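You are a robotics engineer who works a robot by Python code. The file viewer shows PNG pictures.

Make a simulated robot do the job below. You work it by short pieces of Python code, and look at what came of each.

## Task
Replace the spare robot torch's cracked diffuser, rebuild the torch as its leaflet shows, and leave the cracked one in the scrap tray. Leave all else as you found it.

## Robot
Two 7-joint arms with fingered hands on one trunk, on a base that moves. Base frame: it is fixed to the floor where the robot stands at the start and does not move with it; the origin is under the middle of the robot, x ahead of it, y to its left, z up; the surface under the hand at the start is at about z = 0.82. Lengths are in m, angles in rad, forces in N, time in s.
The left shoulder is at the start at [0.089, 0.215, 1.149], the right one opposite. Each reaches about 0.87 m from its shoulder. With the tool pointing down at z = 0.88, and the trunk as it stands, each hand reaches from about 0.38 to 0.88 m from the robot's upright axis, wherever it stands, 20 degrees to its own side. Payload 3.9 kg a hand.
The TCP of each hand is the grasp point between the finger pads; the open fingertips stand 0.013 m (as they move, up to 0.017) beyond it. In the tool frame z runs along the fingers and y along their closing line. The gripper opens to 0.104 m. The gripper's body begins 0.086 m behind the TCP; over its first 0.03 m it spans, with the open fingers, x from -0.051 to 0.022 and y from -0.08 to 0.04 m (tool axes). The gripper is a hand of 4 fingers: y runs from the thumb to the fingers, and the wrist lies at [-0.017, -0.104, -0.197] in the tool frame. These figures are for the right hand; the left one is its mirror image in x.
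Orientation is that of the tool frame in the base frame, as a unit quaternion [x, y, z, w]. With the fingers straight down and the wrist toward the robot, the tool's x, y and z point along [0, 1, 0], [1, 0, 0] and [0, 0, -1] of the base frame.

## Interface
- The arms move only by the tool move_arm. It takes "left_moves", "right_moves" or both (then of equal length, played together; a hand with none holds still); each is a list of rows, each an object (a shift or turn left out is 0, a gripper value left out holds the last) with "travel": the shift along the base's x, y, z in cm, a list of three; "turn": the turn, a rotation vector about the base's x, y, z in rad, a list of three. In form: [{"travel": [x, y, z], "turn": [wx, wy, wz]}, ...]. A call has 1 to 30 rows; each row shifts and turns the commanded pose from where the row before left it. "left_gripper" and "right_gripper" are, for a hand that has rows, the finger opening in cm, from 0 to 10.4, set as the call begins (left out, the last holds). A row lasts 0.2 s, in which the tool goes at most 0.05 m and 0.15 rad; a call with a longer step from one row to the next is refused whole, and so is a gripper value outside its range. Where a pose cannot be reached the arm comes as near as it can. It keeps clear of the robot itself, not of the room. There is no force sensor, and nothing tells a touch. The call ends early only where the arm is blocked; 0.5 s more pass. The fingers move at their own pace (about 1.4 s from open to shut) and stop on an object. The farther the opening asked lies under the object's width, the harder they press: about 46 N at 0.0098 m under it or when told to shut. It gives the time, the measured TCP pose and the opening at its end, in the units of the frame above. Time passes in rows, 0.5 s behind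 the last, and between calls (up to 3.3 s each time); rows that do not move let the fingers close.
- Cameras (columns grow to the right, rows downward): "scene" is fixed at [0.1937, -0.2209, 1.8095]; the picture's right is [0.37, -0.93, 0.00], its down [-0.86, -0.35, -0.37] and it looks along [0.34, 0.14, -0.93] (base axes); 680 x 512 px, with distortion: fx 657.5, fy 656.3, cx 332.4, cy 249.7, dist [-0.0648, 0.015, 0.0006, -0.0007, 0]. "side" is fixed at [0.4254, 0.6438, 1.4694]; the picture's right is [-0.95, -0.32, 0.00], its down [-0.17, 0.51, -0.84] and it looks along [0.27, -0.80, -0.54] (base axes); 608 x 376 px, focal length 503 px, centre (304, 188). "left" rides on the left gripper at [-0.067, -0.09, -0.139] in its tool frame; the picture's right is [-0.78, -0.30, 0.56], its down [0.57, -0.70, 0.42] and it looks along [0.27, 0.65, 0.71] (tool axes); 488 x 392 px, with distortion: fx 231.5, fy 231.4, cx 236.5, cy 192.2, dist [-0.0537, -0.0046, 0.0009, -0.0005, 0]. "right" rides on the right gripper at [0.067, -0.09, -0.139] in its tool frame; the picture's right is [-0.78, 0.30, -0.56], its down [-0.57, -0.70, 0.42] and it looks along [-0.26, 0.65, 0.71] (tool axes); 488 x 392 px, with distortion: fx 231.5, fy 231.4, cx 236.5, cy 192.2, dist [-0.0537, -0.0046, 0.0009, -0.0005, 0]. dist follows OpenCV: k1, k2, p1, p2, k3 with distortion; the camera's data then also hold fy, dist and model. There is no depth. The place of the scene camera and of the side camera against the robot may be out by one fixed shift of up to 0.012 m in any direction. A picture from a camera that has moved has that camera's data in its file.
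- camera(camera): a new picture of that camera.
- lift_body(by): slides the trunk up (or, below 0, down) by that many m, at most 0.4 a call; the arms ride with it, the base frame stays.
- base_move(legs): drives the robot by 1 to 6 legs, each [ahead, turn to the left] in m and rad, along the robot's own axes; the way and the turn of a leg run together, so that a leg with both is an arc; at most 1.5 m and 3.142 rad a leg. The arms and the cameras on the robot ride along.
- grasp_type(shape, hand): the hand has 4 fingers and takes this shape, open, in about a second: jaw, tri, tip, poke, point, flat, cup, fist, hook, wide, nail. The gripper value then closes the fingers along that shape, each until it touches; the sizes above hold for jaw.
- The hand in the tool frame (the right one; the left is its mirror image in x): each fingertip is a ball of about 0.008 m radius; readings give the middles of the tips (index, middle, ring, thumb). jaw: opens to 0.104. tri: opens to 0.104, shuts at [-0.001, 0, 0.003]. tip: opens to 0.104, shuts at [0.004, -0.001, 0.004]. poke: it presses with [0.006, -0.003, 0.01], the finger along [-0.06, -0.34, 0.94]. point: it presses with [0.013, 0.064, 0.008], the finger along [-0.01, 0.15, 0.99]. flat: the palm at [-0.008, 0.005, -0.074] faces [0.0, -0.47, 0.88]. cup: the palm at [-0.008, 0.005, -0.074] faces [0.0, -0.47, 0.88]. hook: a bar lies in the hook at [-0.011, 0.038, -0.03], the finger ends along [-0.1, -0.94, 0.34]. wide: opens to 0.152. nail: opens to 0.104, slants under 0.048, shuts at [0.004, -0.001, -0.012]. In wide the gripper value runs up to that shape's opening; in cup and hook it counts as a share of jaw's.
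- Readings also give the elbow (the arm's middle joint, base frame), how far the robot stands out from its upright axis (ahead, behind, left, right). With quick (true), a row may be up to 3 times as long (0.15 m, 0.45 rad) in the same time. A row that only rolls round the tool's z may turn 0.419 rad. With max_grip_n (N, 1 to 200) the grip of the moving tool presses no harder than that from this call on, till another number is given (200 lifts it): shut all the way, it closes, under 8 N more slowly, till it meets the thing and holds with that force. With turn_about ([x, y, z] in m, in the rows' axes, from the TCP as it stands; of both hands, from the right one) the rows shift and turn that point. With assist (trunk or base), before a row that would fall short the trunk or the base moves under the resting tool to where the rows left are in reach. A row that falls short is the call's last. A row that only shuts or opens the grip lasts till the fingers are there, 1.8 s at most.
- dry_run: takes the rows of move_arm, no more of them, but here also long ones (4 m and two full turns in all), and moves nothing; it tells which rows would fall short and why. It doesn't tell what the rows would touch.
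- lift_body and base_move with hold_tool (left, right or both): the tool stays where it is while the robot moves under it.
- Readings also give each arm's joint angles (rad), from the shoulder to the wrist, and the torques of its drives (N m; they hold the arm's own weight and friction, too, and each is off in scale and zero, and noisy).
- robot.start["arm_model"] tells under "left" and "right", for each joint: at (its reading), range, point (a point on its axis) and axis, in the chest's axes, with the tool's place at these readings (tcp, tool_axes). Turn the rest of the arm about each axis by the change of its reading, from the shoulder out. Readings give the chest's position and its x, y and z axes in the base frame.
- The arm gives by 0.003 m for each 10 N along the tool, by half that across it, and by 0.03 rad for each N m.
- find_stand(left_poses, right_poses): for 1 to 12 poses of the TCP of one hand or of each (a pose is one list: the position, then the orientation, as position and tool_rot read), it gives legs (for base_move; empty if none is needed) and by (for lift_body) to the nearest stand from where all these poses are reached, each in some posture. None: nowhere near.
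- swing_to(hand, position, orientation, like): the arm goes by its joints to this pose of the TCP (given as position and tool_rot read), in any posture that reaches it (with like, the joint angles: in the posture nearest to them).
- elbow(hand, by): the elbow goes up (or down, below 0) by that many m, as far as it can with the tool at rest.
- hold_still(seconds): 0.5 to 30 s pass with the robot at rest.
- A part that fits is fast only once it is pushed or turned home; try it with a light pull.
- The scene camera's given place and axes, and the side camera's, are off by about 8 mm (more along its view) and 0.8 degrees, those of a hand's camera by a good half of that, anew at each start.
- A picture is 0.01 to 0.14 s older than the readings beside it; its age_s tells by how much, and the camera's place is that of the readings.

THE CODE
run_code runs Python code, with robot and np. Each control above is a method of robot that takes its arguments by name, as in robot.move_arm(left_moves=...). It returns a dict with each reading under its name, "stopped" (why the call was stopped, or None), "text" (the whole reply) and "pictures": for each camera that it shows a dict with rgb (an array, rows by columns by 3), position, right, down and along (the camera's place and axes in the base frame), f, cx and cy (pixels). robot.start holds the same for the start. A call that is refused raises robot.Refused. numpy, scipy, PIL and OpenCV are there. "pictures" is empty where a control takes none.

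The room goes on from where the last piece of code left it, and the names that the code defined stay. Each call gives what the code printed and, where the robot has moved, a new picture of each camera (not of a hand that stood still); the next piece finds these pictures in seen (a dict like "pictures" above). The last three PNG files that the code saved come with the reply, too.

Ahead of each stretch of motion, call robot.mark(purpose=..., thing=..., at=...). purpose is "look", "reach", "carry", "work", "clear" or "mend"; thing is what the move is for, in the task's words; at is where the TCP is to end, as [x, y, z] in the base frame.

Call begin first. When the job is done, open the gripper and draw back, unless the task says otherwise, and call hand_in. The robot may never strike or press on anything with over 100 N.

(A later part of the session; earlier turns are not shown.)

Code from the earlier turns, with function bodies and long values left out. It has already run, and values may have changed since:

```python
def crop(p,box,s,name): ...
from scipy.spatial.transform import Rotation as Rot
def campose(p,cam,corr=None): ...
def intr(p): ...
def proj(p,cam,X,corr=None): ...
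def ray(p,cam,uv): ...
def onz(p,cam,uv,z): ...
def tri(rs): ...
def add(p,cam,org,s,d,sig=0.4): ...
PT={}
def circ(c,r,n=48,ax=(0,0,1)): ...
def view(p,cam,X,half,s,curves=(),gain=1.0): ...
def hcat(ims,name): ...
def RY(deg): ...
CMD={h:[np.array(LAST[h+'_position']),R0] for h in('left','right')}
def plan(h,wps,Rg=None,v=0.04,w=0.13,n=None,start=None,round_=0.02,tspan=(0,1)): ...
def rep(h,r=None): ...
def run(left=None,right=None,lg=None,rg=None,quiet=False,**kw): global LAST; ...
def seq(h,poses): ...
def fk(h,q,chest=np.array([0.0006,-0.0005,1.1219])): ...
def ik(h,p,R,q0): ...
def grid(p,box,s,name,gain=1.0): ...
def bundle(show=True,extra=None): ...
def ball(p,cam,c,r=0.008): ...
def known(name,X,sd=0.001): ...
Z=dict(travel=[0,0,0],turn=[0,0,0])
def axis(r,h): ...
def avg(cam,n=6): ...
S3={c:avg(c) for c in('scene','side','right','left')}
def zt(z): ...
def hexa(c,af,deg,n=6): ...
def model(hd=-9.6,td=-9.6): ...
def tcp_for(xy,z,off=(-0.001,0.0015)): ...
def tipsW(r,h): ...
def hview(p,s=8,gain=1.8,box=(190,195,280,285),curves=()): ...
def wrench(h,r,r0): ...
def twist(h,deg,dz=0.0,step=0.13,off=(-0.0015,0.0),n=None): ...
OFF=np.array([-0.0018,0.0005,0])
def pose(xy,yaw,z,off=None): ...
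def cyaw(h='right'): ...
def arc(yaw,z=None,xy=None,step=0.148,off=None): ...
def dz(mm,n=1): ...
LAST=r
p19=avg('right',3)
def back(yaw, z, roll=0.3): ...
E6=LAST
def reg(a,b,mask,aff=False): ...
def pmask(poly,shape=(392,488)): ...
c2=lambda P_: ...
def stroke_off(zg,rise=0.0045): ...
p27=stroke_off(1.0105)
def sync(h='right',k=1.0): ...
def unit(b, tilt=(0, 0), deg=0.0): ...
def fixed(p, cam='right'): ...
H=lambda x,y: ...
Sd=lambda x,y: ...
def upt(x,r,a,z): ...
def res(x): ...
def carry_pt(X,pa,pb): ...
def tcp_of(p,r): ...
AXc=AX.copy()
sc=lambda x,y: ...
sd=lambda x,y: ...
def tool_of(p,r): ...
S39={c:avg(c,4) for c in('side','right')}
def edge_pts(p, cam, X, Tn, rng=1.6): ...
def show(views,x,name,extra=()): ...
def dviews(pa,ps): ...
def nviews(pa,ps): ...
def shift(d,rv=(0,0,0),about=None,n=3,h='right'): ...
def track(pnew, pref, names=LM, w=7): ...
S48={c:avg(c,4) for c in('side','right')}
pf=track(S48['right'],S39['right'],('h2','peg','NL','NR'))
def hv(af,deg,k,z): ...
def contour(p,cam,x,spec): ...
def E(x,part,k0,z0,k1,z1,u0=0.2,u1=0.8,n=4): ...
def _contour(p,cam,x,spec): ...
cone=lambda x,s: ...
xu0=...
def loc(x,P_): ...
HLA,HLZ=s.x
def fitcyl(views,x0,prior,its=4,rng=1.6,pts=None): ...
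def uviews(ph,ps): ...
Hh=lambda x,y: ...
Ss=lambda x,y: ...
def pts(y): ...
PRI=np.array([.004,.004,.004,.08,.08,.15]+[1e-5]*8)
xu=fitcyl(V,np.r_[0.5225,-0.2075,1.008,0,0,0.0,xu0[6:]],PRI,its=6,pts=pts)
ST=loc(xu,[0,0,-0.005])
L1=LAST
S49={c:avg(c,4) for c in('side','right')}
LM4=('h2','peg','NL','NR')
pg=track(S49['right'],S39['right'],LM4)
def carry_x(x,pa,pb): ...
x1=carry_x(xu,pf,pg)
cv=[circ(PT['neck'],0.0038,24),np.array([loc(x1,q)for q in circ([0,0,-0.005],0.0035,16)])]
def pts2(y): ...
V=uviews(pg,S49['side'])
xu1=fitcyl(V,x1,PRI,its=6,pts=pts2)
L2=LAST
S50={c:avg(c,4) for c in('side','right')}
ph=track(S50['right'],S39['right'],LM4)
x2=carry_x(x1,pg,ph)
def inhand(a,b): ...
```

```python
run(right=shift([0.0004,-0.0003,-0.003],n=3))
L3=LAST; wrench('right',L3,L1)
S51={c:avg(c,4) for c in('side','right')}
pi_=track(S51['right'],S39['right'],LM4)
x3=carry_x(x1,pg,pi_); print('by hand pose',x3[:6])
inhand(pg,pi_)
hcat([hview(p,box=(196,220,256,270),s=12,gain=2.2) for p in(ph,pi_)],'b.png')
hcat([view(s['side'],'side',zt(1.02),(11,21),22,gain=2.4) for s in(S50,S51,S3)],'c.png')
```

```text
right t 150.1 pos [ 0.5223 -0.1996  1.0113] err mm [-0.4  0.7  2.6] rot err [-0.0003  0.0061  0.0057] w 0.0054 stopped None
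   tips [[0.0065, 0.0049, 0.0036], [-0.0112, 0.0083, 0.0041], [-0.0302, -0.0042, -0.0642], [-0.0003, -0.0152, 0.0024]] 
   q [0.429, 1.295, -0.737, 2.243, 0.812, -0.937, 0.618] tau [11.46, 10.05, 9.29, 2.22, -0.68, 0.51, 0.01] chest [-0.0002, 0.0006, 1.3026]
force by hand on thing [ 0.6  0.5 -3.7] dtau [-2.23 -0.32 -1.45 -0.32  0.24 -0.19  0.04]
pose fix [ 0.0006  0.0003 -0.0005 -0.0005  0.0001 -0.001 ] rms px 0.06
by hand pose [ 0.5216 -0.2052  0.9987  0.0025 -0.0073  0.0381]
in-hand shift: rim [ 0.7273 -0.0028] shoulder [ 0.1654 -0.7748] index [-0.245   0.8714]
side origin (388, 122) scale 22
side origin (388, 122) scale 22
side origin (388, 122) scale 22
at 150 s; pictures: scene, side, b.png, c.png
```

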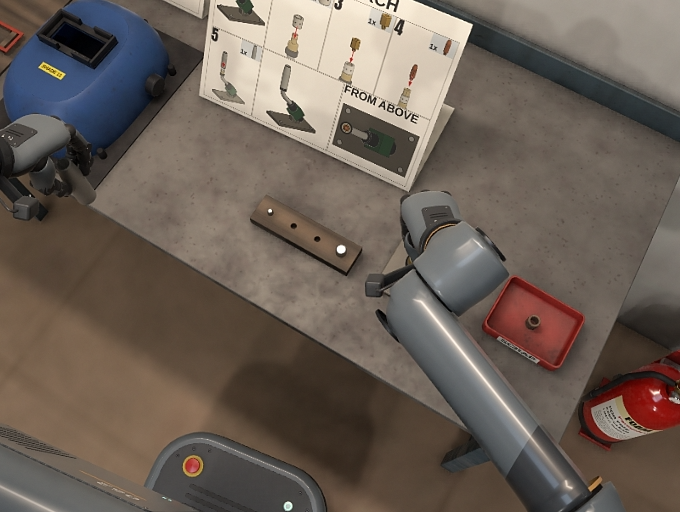

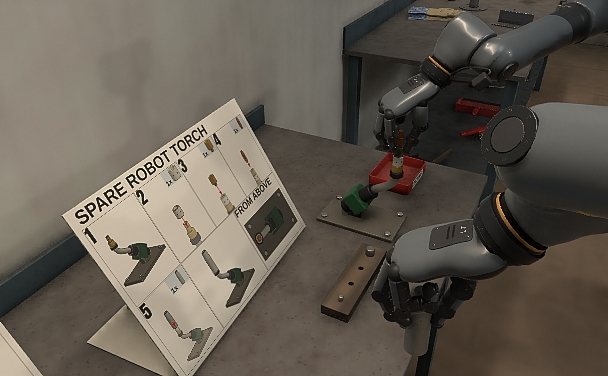

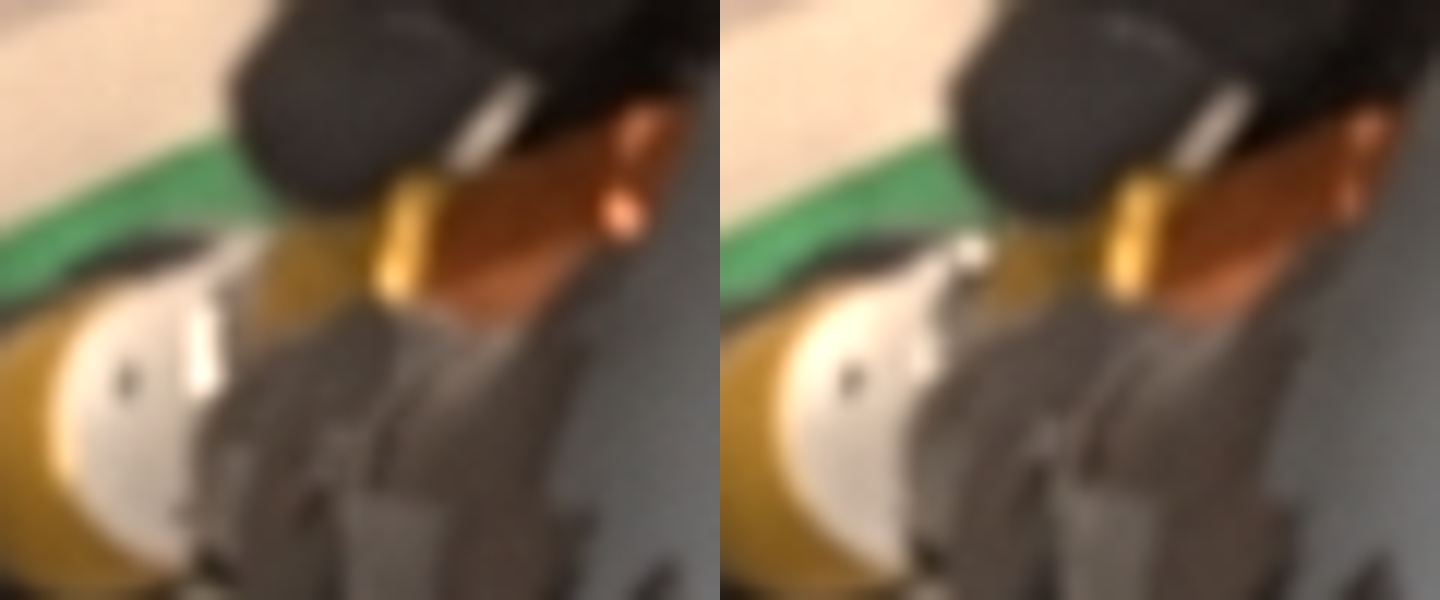

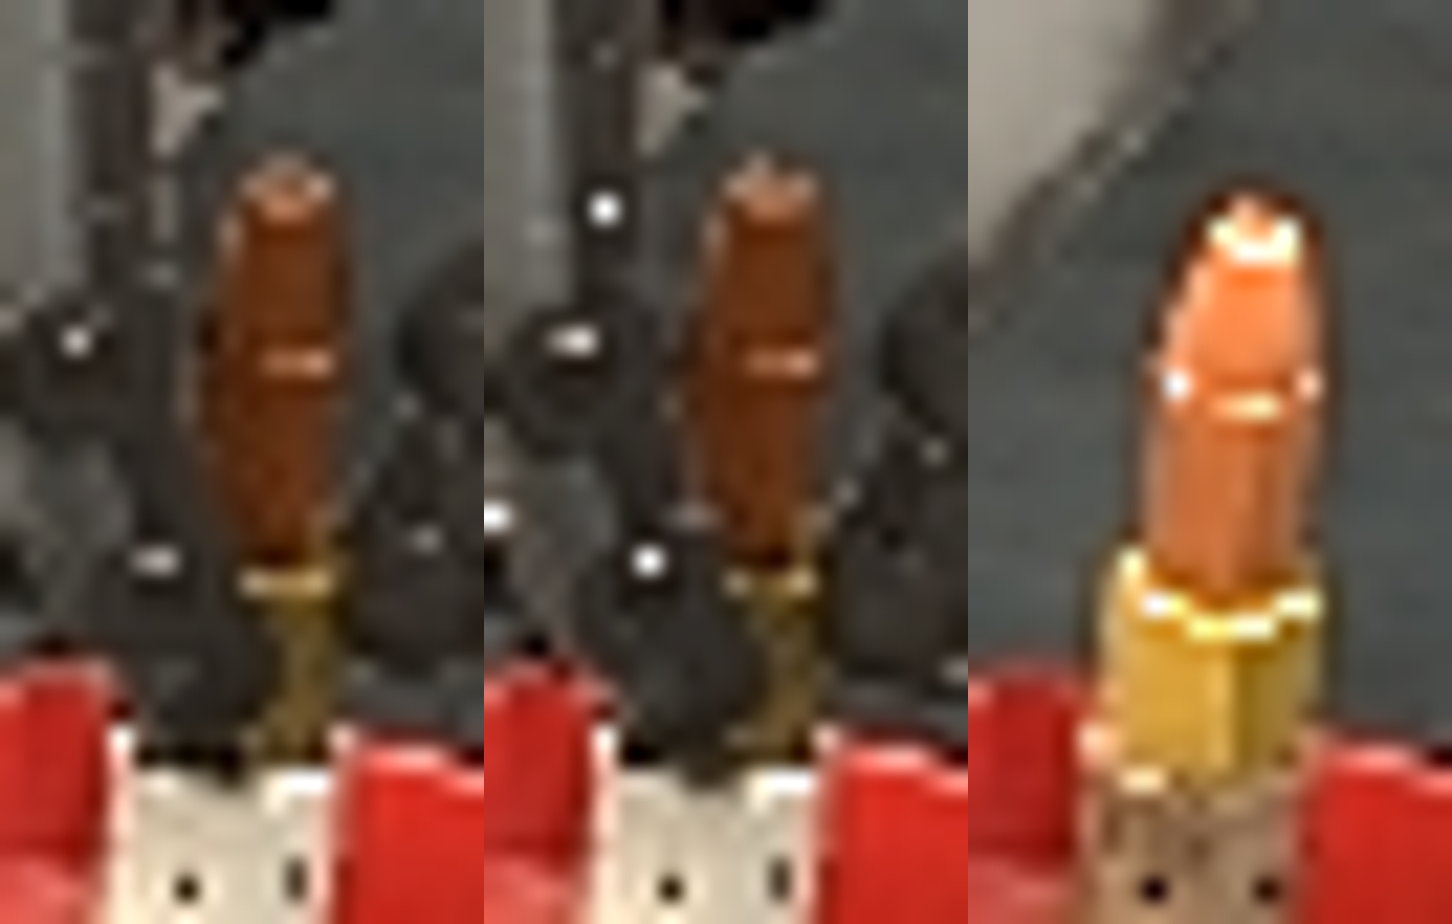

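```python
pt,Rt=tool_of(S51['right'],L3); o=Rt.inv().apply(np.r_[PT['neck'][:2],1.009]-pt); print('tcp',pt,'axis in tool',o)
robot.mark(purpose="work",thing="tip holder",at=[0.524,-0.206,1.01])
rows=twist('right',-68,dz=-0.0006,step=0.12,off=o[:2]); print(robot.dry_run(right_moves=rows)['text'].split('\n')[0])
run(right=rows)
L4=LAST; wrench('right',L4,E6)
S52={c:avg(c,4) for c in('side','right')}
hcat([hview(p,box=(180,190,280,290),s=7,gain=1.8) for p in(S52['right'],p19)],'b.png')
hcat([view(s,'side',zt(1.02),(11,21),22,gain=2.4) for s in(S51['side'],S52['side'],S3['side'])],'c.png')
```

```text
tcp [ 0.5222 -0.2002  1.0119] axis in tool [-0.0047 -0.0028  0.0031]
every row is in reach
right t 152.5 pos [ 0.5271 -0.2051  1.011 ] err mm [-0.5 -1.   2.9] rot err [ 0.0003 -0.006   0.0115] w 0.0053 stopped None
   tips [[0.006, 0.004, 0.0041], [-0.0115, 0.009, 0.0036], [-0.0302, -0.0042, -0.0642], [-0.0003, -0.0152, 0.0024]] 
   q [0.522, 0.85, -0.822, 2.128, 0.318, -1.857, 1.663] tau [13.31, 6.7, 7.95, 3.19, -0.61, -0.14, -0.05] chest [0.0015, 0.0003, 1.3022]
force by hand on thing [ 0.2 -1.6 -3.9] dtau [-2.32  0.6  -1.   -1.2   0.43 -0.28 -0.01]
side origin (388, 122) scale 22
side origin (388, 122) scale 22
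side origin (388, 122) scale 22
at 152 s; pictures: scene, right, side, b.png, c.png
```

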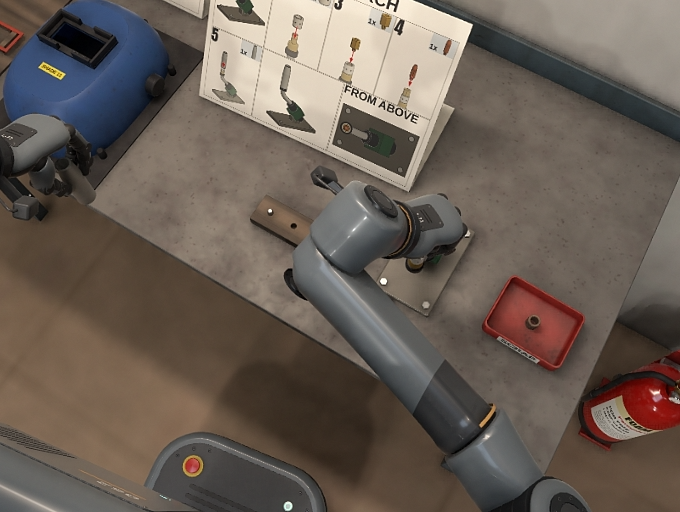

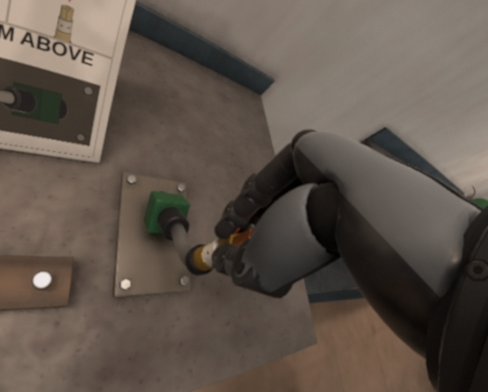

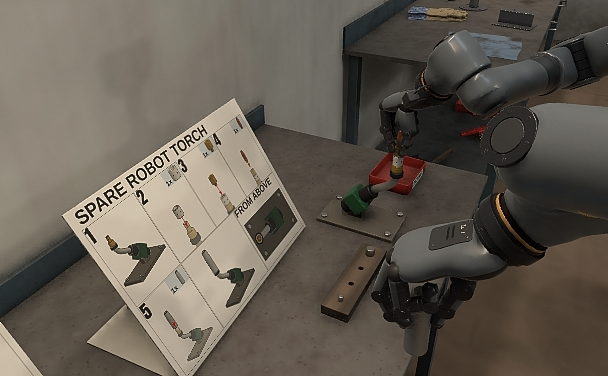

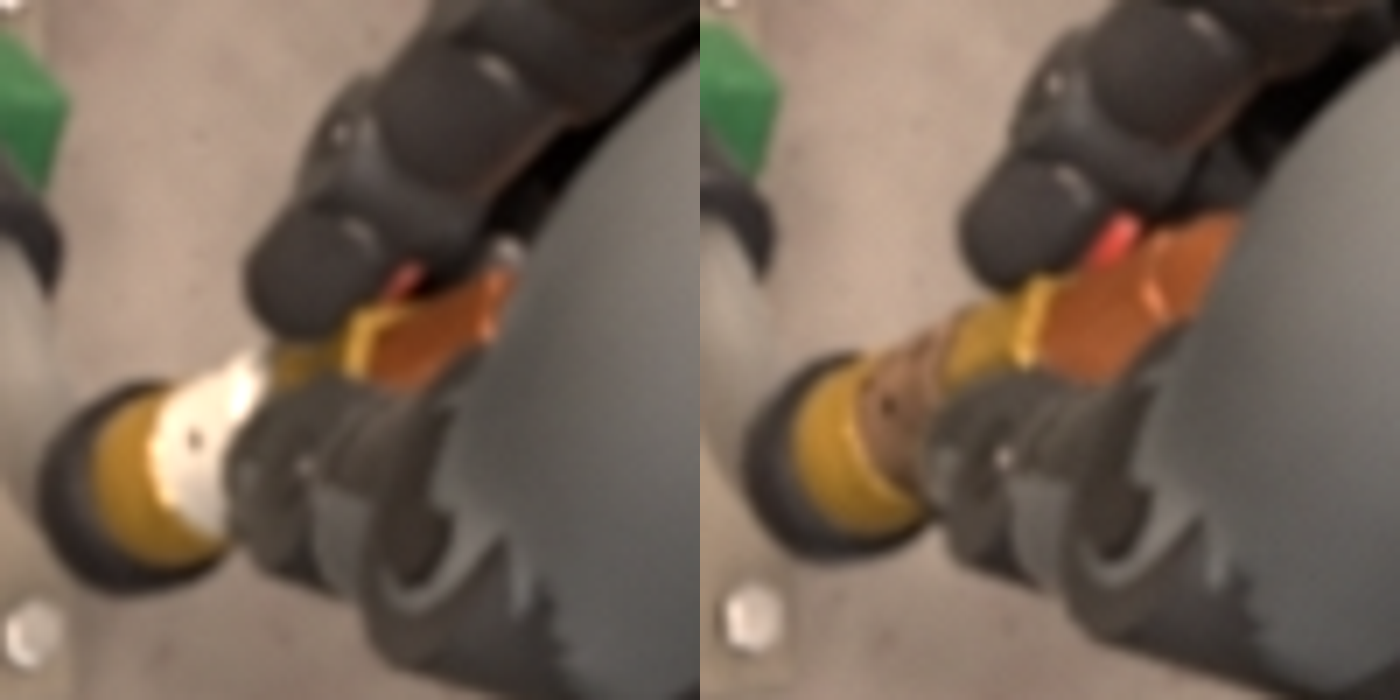

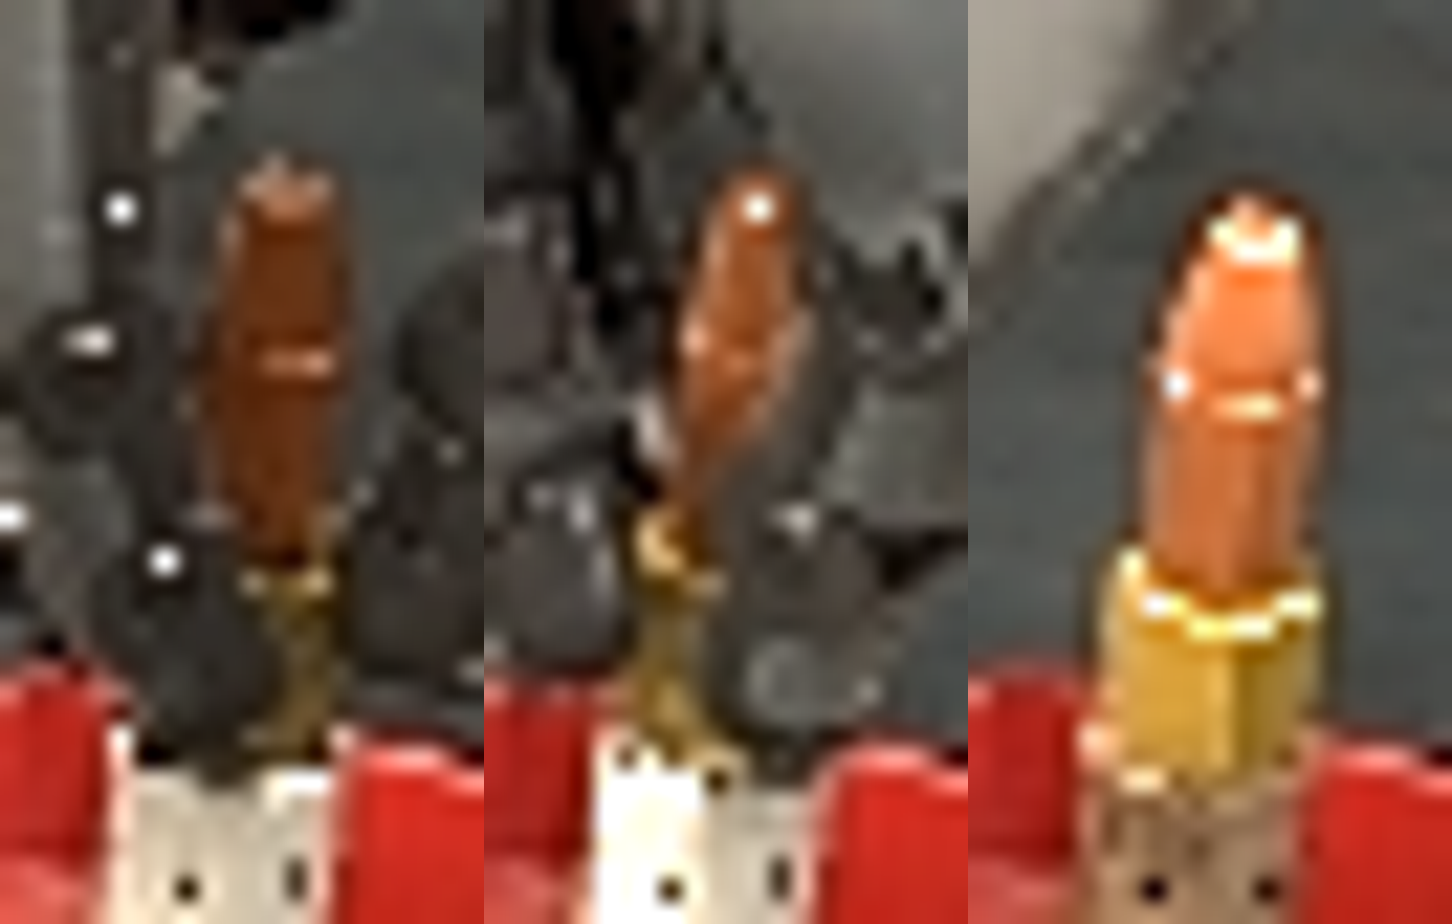

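```python
print(CMD['right'][0], CMD['right'][1].as_quat(), AXc, OFF)
print(LAST['text'])
```

```text
[ 0.5276 -0.2041  1.0081] [ 0.9099  0.4146 -0.0158  0.0068] [ 0.5218 -0.2057] [-0.0018  0.0005  0.    ]
t: 152.5
left_position: [0.4284, 0.2502, 1.0603]
left_tool_rot: [0.706, 0.708, -0.002, 0.001]
left_grip_width: 0.0153
left_shape: tri
left_fingertips: [[-0.0086, 0.0174, 0.0036], [0.0108, 0.0155, 0.0047], [0.0302, -0.0044, -0.0635], [-0.0008, -0.0173, 0.0021]]
left_joint angles: [0.953, 1.894, -1.103, 2.384, -2.037, 0.838, -2.077]
left_joint torques: [6.58, 7.09, 6.81, -1.89, 0.3, -0.51, 0.16]
left_elbow: [0.1127, 0.4977, 1.3958]
right_position: [0.5271, -0.2051, 1.011]
right_tool_rot: [0.908, 0.42, -0.013, 0.008]
right_grip_width: 0.0053
right_shape: tri
right_fingertips: [[0.006, 0.004, 0.0041], [-0.0115, 0.009, 0.0036], [-0.0302, -0.0042, -0.0642], [-0.0003, -0.0152, 0.0024]]
right_joint angles: [0.522, 0.85, -0.822, 2.128, 0.318, -1.857, 1.663]
right_joint torques: [13.31, 6.7, 7.95, 3.19, -0.61, -0.14, -0.05]
right_elbow: [0.2261, -0.4128, 1.1404]
right joints allow a turn about the tool's z of: [1.047, -4.712]
trunk travel left (down, up): [-0.755, 0.185]
robot x, y, heading: [0.0036, -0.0002, -0.002]
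stands out: [0.573, 0.235, 0.576, 0.486]
chest position: [0.0015, 0.0003, 1.3022]
chest axes: [[1.0, 0.0, 0.0], [0.0, 1.0, -0.0008], [0.0, 0.0008, 1.0]]
at 152 s; pictures: none, as the robot has not moved
```

```python
A0={c:avg(c,6) for c in ['side','scene','right']}
hcat([view(S3['side'],'side',zt(1.01),(30,45),8,gain=1.3),view(A0['side'],'side',zt(1.01),(30,45),8,gain=1.3)],'a.png')
hcat([hview(A0['right'],6,1.8,(170,170,300,300)),hview(p27,6,1.8,(170,170,300,300))],'b.png')
hcat([view(S3['scene'],'scene',zt(1.01),(40,40),7,gain=1.3),view(A0['scene'],'scene',zt(1.01),(40,40),7,gain=1.3)],'c.png')
```

```text
side origin (369, 103) scale 8
side origin (369, 103) scale 8
scene origin (379, 208) scale 7
scene origin (379, 208) scale 7
at 152 s; pictures: a.png, b.png, c.png
```

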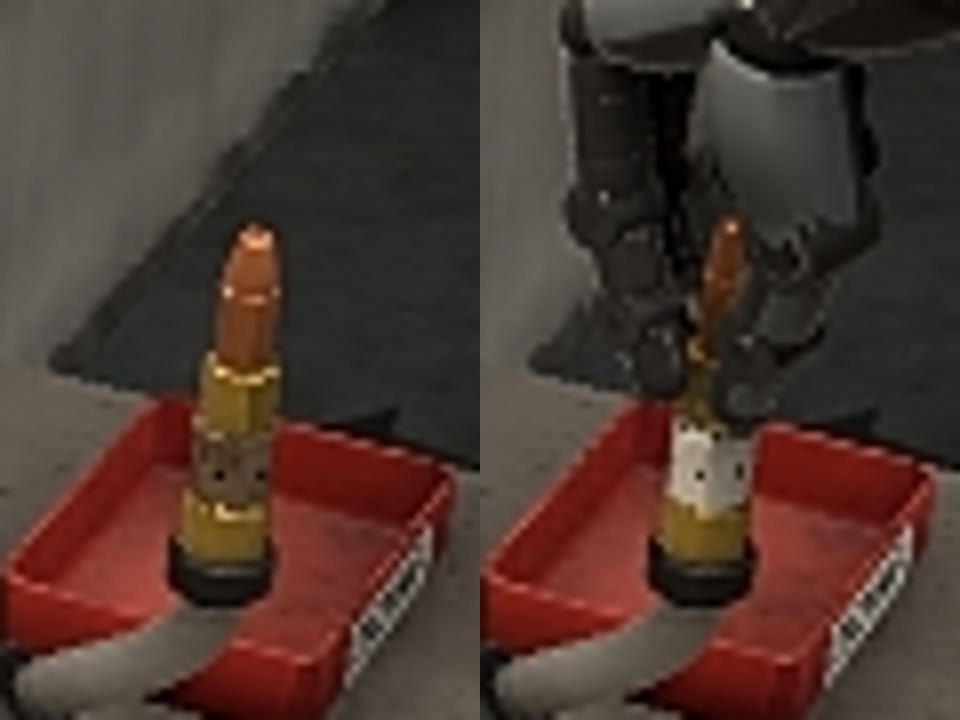

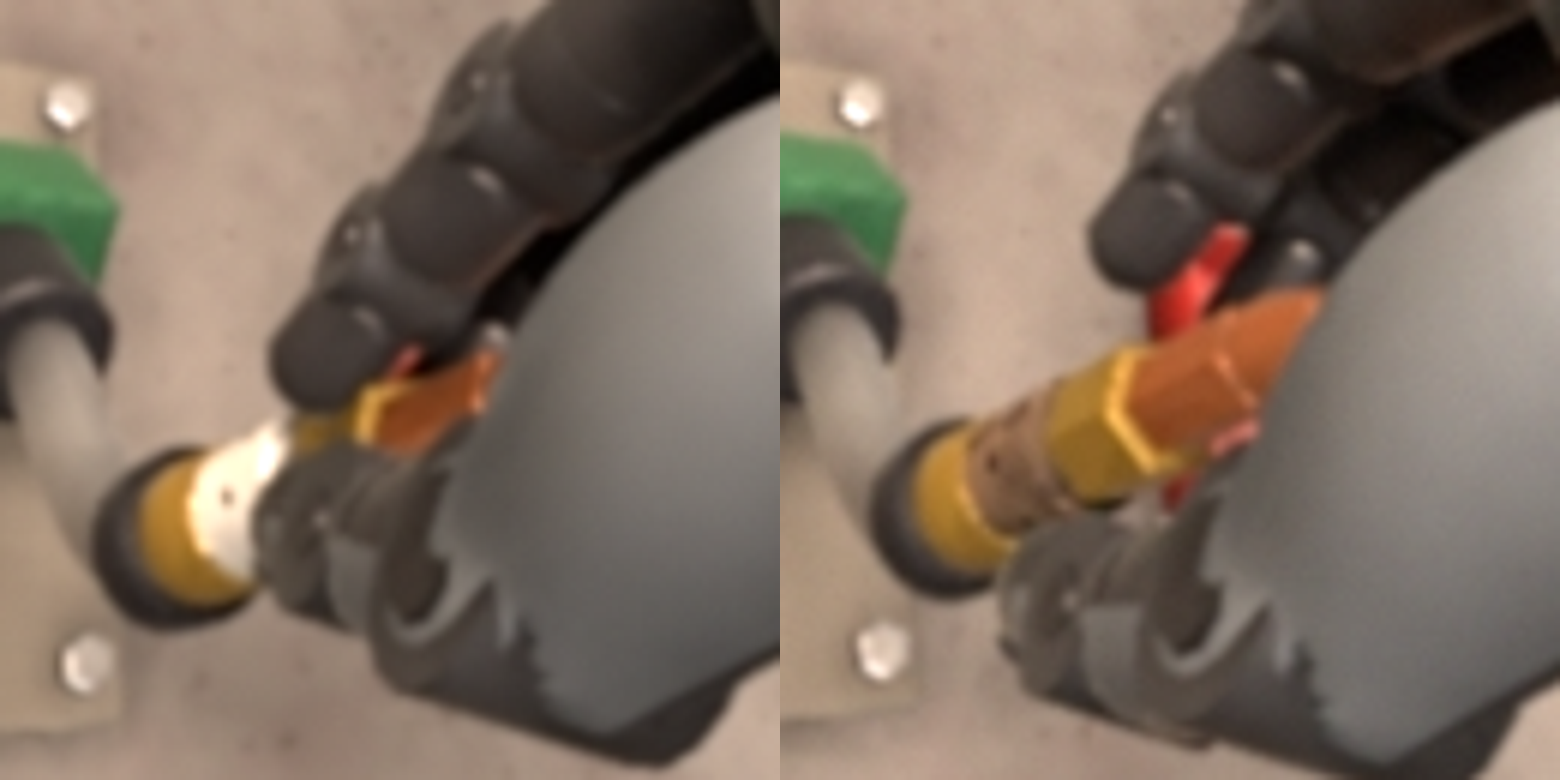

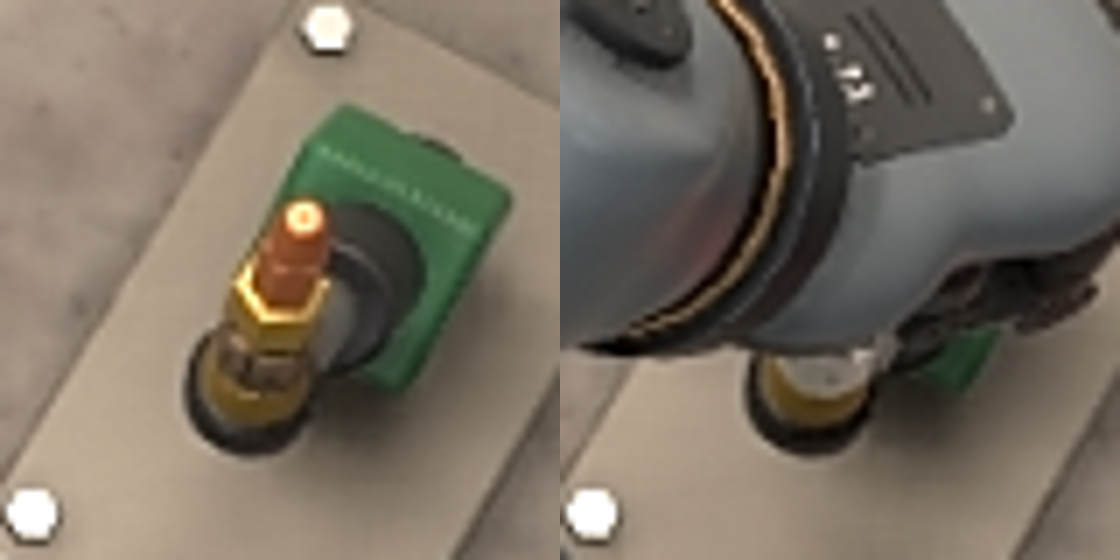

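```python
robot.mark(purpose='work',thing='brass holder',at=[0.5225,-0.2045,1.013])
rv=(RY(cyaw())*CMD['right'][1].inv()).as_rotvec(); print(rv)
run(right=dz(2.5)+[Z],rg=3.1)
print(LAST['right_fingertips'])
A1=avg('right',3); A1s=avg('side',4)
hcat([view(S3['side'],'side',zt(1.01),(30,45),8,gain=1.3),view(A1s,'side',zt(1.01),(30,45),8,gain=1.3)],'a.png')
hcat([hview(A1,6,1.8,(170,170,300,300)),hview(p27,6,1.8,(170,170,300,300))],'b.png')
```

```text
[ 0.0255 -0.0231  0.0001]
right t 153.4 pos [ 0.5273 -0.2046  1.0089] err mm [-0.3 -0.5 -1.7] rot err [0.0013 0.001  0.0006] w 0.0179 stopped None
   tips [[0.0076, 0.0101, 0.0039], [-0.0108, 0.0146, 0.0043], [-0.0302, -0.005, -0.0627], [0.0005, -0.0211, 0.0022]] 
   q [0.524, 0.845, -0.824, 2.124, 0.319, -1.866, 1.669] tau [14.97, 6.3, 9.66, 4.78, -1.1, 0.11, 0.03] chest [0.0009, 0.0006, 1.3015]
[[0.0076, 0.0101, 0.0039], [-0.0108, 0.0146, 0.0043], [-0.0302, -0.005, -0.0627], [0.0005, -0.0211, 0.0022]]
side origin (369, 103) scale 8
side origin (369, 103) scale 8
at 153 s; pictures: scene, right, side, a.png, b.png
```

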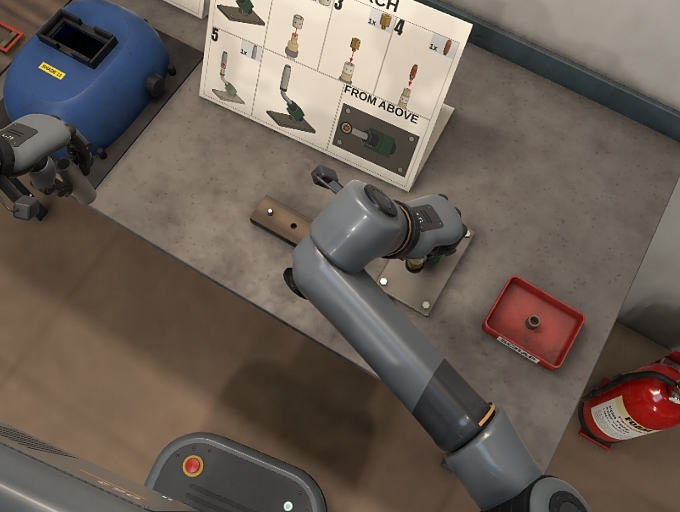

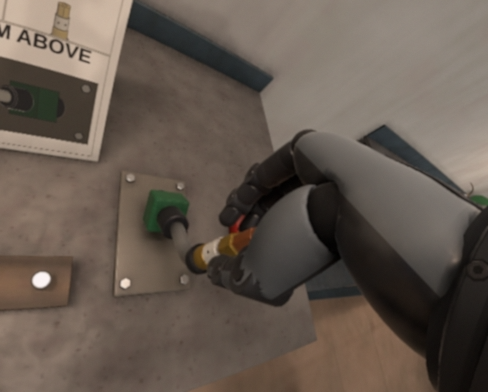

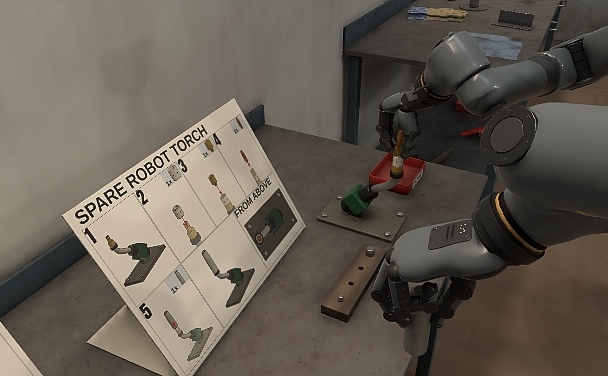

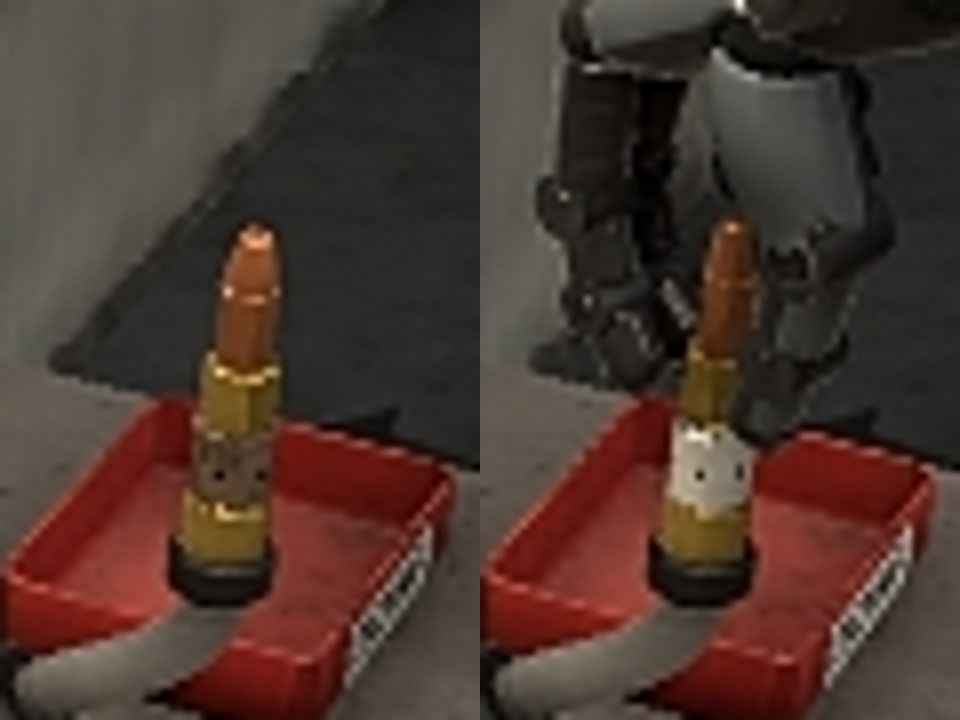

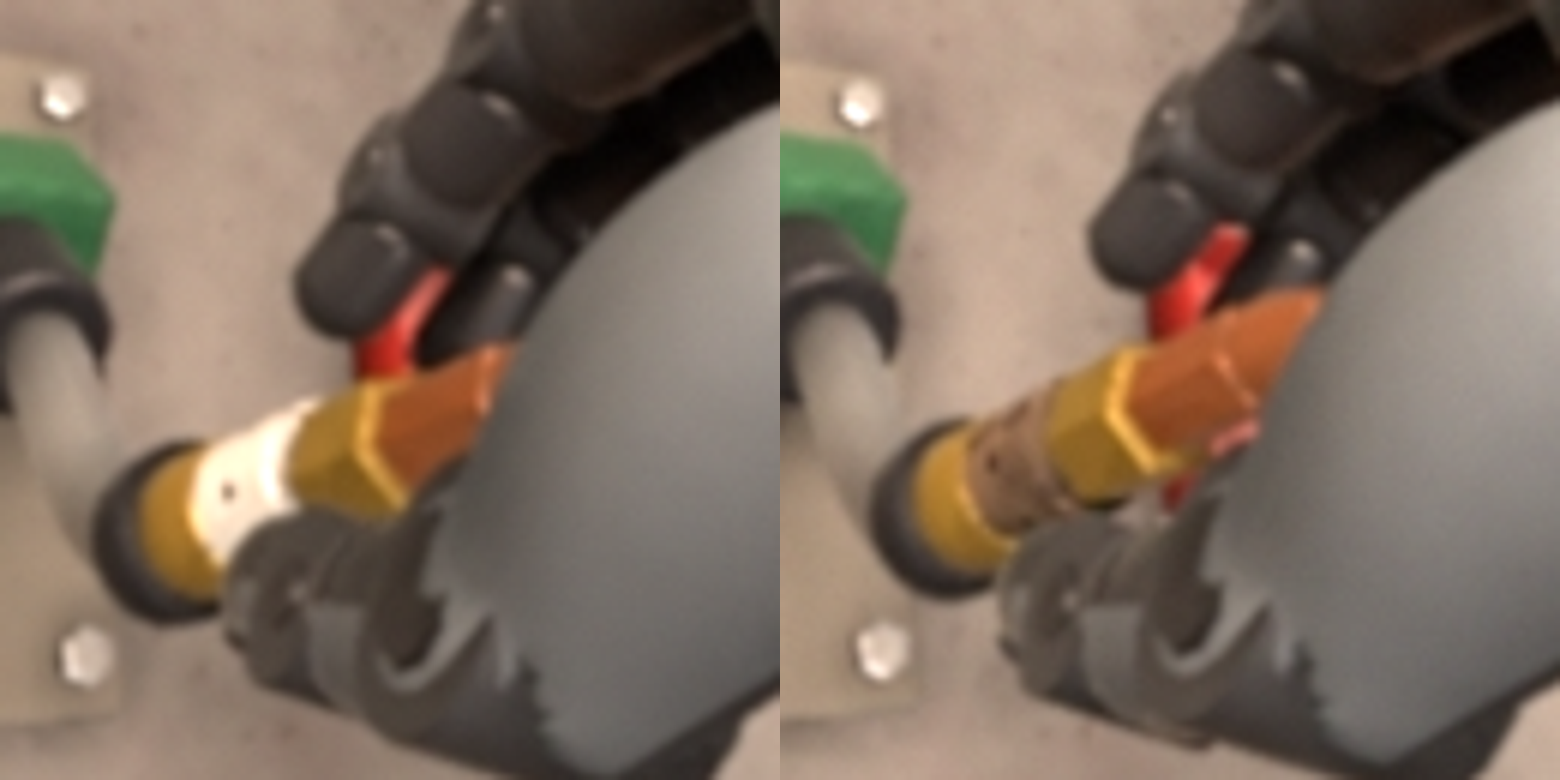

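```python
def back2(yaw,z):
    rows=back(yaw,z); rv=(RY(cyaw())*CMD['right'][1].inv()).as_rotvec()
    rows[0]=dict(travel=rows[0]['travel'],turn=(Rot.from_rotvec(rows[0]['turn'])*Rot.from_rotvec(rv)).as_rotvec().tolist())
    return rows
rows=back2(138,1.0145); print(rows)
robot.mark(purpose='work',thing='brass holder',at=pose(AXc,138,1.0135).tolist())
run(right=rows); B0=LAST
run(right=[Z],rg=0,max_grip_n=20); B1=LAST
axis(B1,'right'); wrench('right',B1,B0)
```

```text
[{'travel': [-0.5806738116694854, -0.16054781671290264, 0.3919217709016154], 'turn': [0.02709630822850858, -0.021300338067161046, 0.14005811486021671]}, {'travel': [0, 0, 0], 'turn': [0, 0, np.float64(0.28442084095290177)]}, {'travel': [0, 0, 0], 'turn': [0, 0, np.float64(0.28442084095290177)]}, {'travel': [0, 0, 0], 'turn': [0, 0, np.float64(0.28442084095290177)]}, {'travel': [0, 0, 0], 'turn': [0, 0, np.float64(0.28442084095290177)]}, {'travel': [0, 0, 0], 'turn': [0, 0, np.float64(0.28442084095290177)]}, {'travel': [0, 0, 0], 'turn': [0, 0, np.float64(0.28442084095290177)]}, {'travel': [0, 0, 0], 'turn': [0, 0, np.float64(0.28442084095290177)]}, {'travel': [0, 0, 0], 'turn': [0, 0, np.float64(0.28442084095290177)]}, {'travel': [0, 0, 0], 'turn': [0, 0, np.float64(0.28442084095290177)]}, {'travel': [0, 0, 0], 'turn': [0, 0, np.float64(0.28442084095290177)]}, {'travel': [-0.08328626787073024, -0.16722259890387392, 0.0], 'turn': [0, 0, np.float64(0.14)]}]
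right t 156.6 pos [ 0.5213 -0.2089  1.0151] err mm [ 0.4 -1.5  0.6] rot err [0.001  0.0026 0.0072] w 0.0325 stopped None
   tips [[0.0093, 0.0231, 0.0041], [-0.011, 0.0233, 0.0042], [-0.0297, -0.0072, -0.0542], [-0.0002, -0.0237, 0.0019]] 
   q [0.895, 0.948, -0.791, 1.538, 1.911, -1.761, -1.672] tau [22.1, 9.18, 10.34, 2.1, -0.05, 0.09, -0.04] chest [0.0003, -0.0003, 1.3027]
right t 158.3 pos [ 0.5199 -0.208   1.013 ] err mm [-1.  -0.6 -1.5] rot err [0.001  0.0026 0.0028] w 0.0083 stopped None
   tips [[0.0081, 0.0087, 0.0023], [-0.0106, 0.011, 0.0041], [-0.0304, -0.0073, -0.0599], [0.0006, -0.0131, 0.0022]] 
   q [0.894, 0.946, -0.792, 1.538, 1.909, -1.761, -1.67] tau [22.57, 9.37, 11.42, 3.05, 0.03, 0.4, -0.02] chest [0.0005, -0.0003, 1.3026]
axis in tool [-0.0024  0.0001  0.0029] dia 0.0112 base [ 0.5214 -0.2061  1.0101]
force by hand on thing [1.1 1.  1.8] dtau [0.47 0.19 1.08 0.95 0.08 0.31 0.02]
at 158 s; pictures: scene, right, side
```

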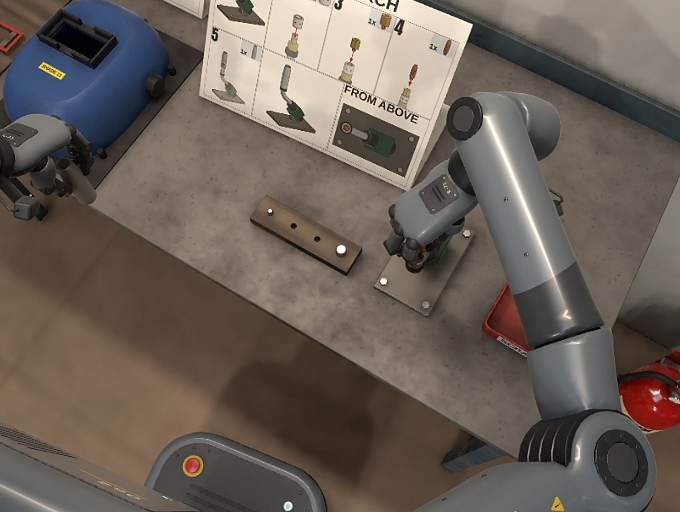

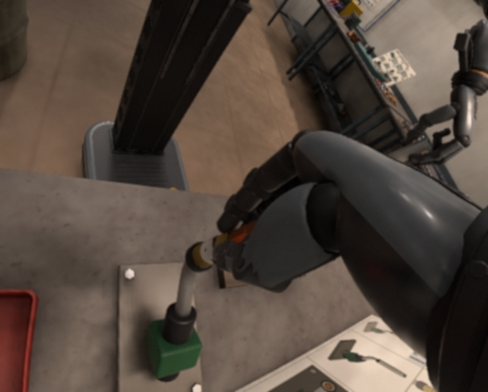

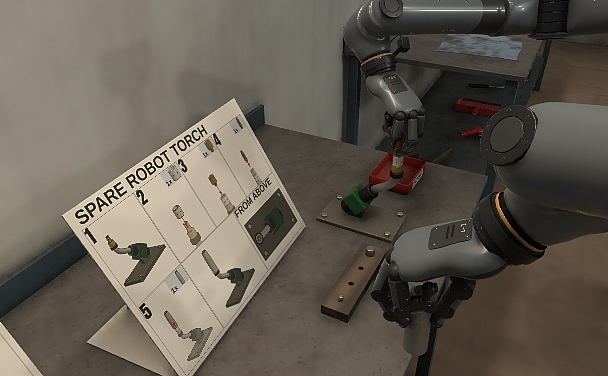

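```python
robot.mark(purpose='work',thing='brass holder',at=pose(AXc,-40,1.0125).tolist())
rows=arc(-40,1.0105)
# put the light press in at the start of the stroke
n=len(rows)
for i,r in enumerate(rows): r['travel'][2]=-0.15 if i<2 else -0.05/(n-2)
run(right=rows); B2=LAST; axis(B2,'right'); wrench('right',B2,E6)
A2=avg('right',3); A2s=avg('side',4)
hcat([view(S3['side'],'side',zt(1.01),(30,45),8,gain=1.3),view(A1s,'side',zt(1.01),(30,45),8,gain=1.3),view(A2s,'side',zt(1.01),(30,45),8,gain=1.3)],'a.png')
hcat([hview(A2,6,1.8,(170,170,300,300)),hview(p27,6,1.8,(170,170,300,300))],'b.png')
```

```text
right t 162.9 pos [ 0.5232 -0.2028  1.0123] err mm [0.6 1.2 1.3] rot err [-0.0011 -0.0071  0.0028] w 0.0077 stopped None
   tips [[0.0068, 0.0083, 0.003], [-0.0107, 0.0115, 0.005], [-0.0299, -0.0037, -0.0654], [0.0006, -0.0131, 0.0022]] 
   q [0.501, 0.887, -0.822, 2.169, 0.318, -1.822, 1.695] tau [12.98, 8.81, 8.73, 3.52, -0.88, -0.41, -0.13] chest [0.0005, -0.0, 1.302]
axis in tool [-0.0038 -0.0002  0.0034] dia 0.0112 base [ 0.5206 -0.2056  1.0089]
force by hand on thing [-0.4 -2.9 -2.2] dtau [-2.65  2.71 -0.22 -0.87  0.16 -0.55 -0.09]
side origin (369, 103) scale 8
side origin (369, 103) scale 8
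side origin (369, 103) scale 8
at 163 s; pictures: scene, right, side, a.png, b.png
```

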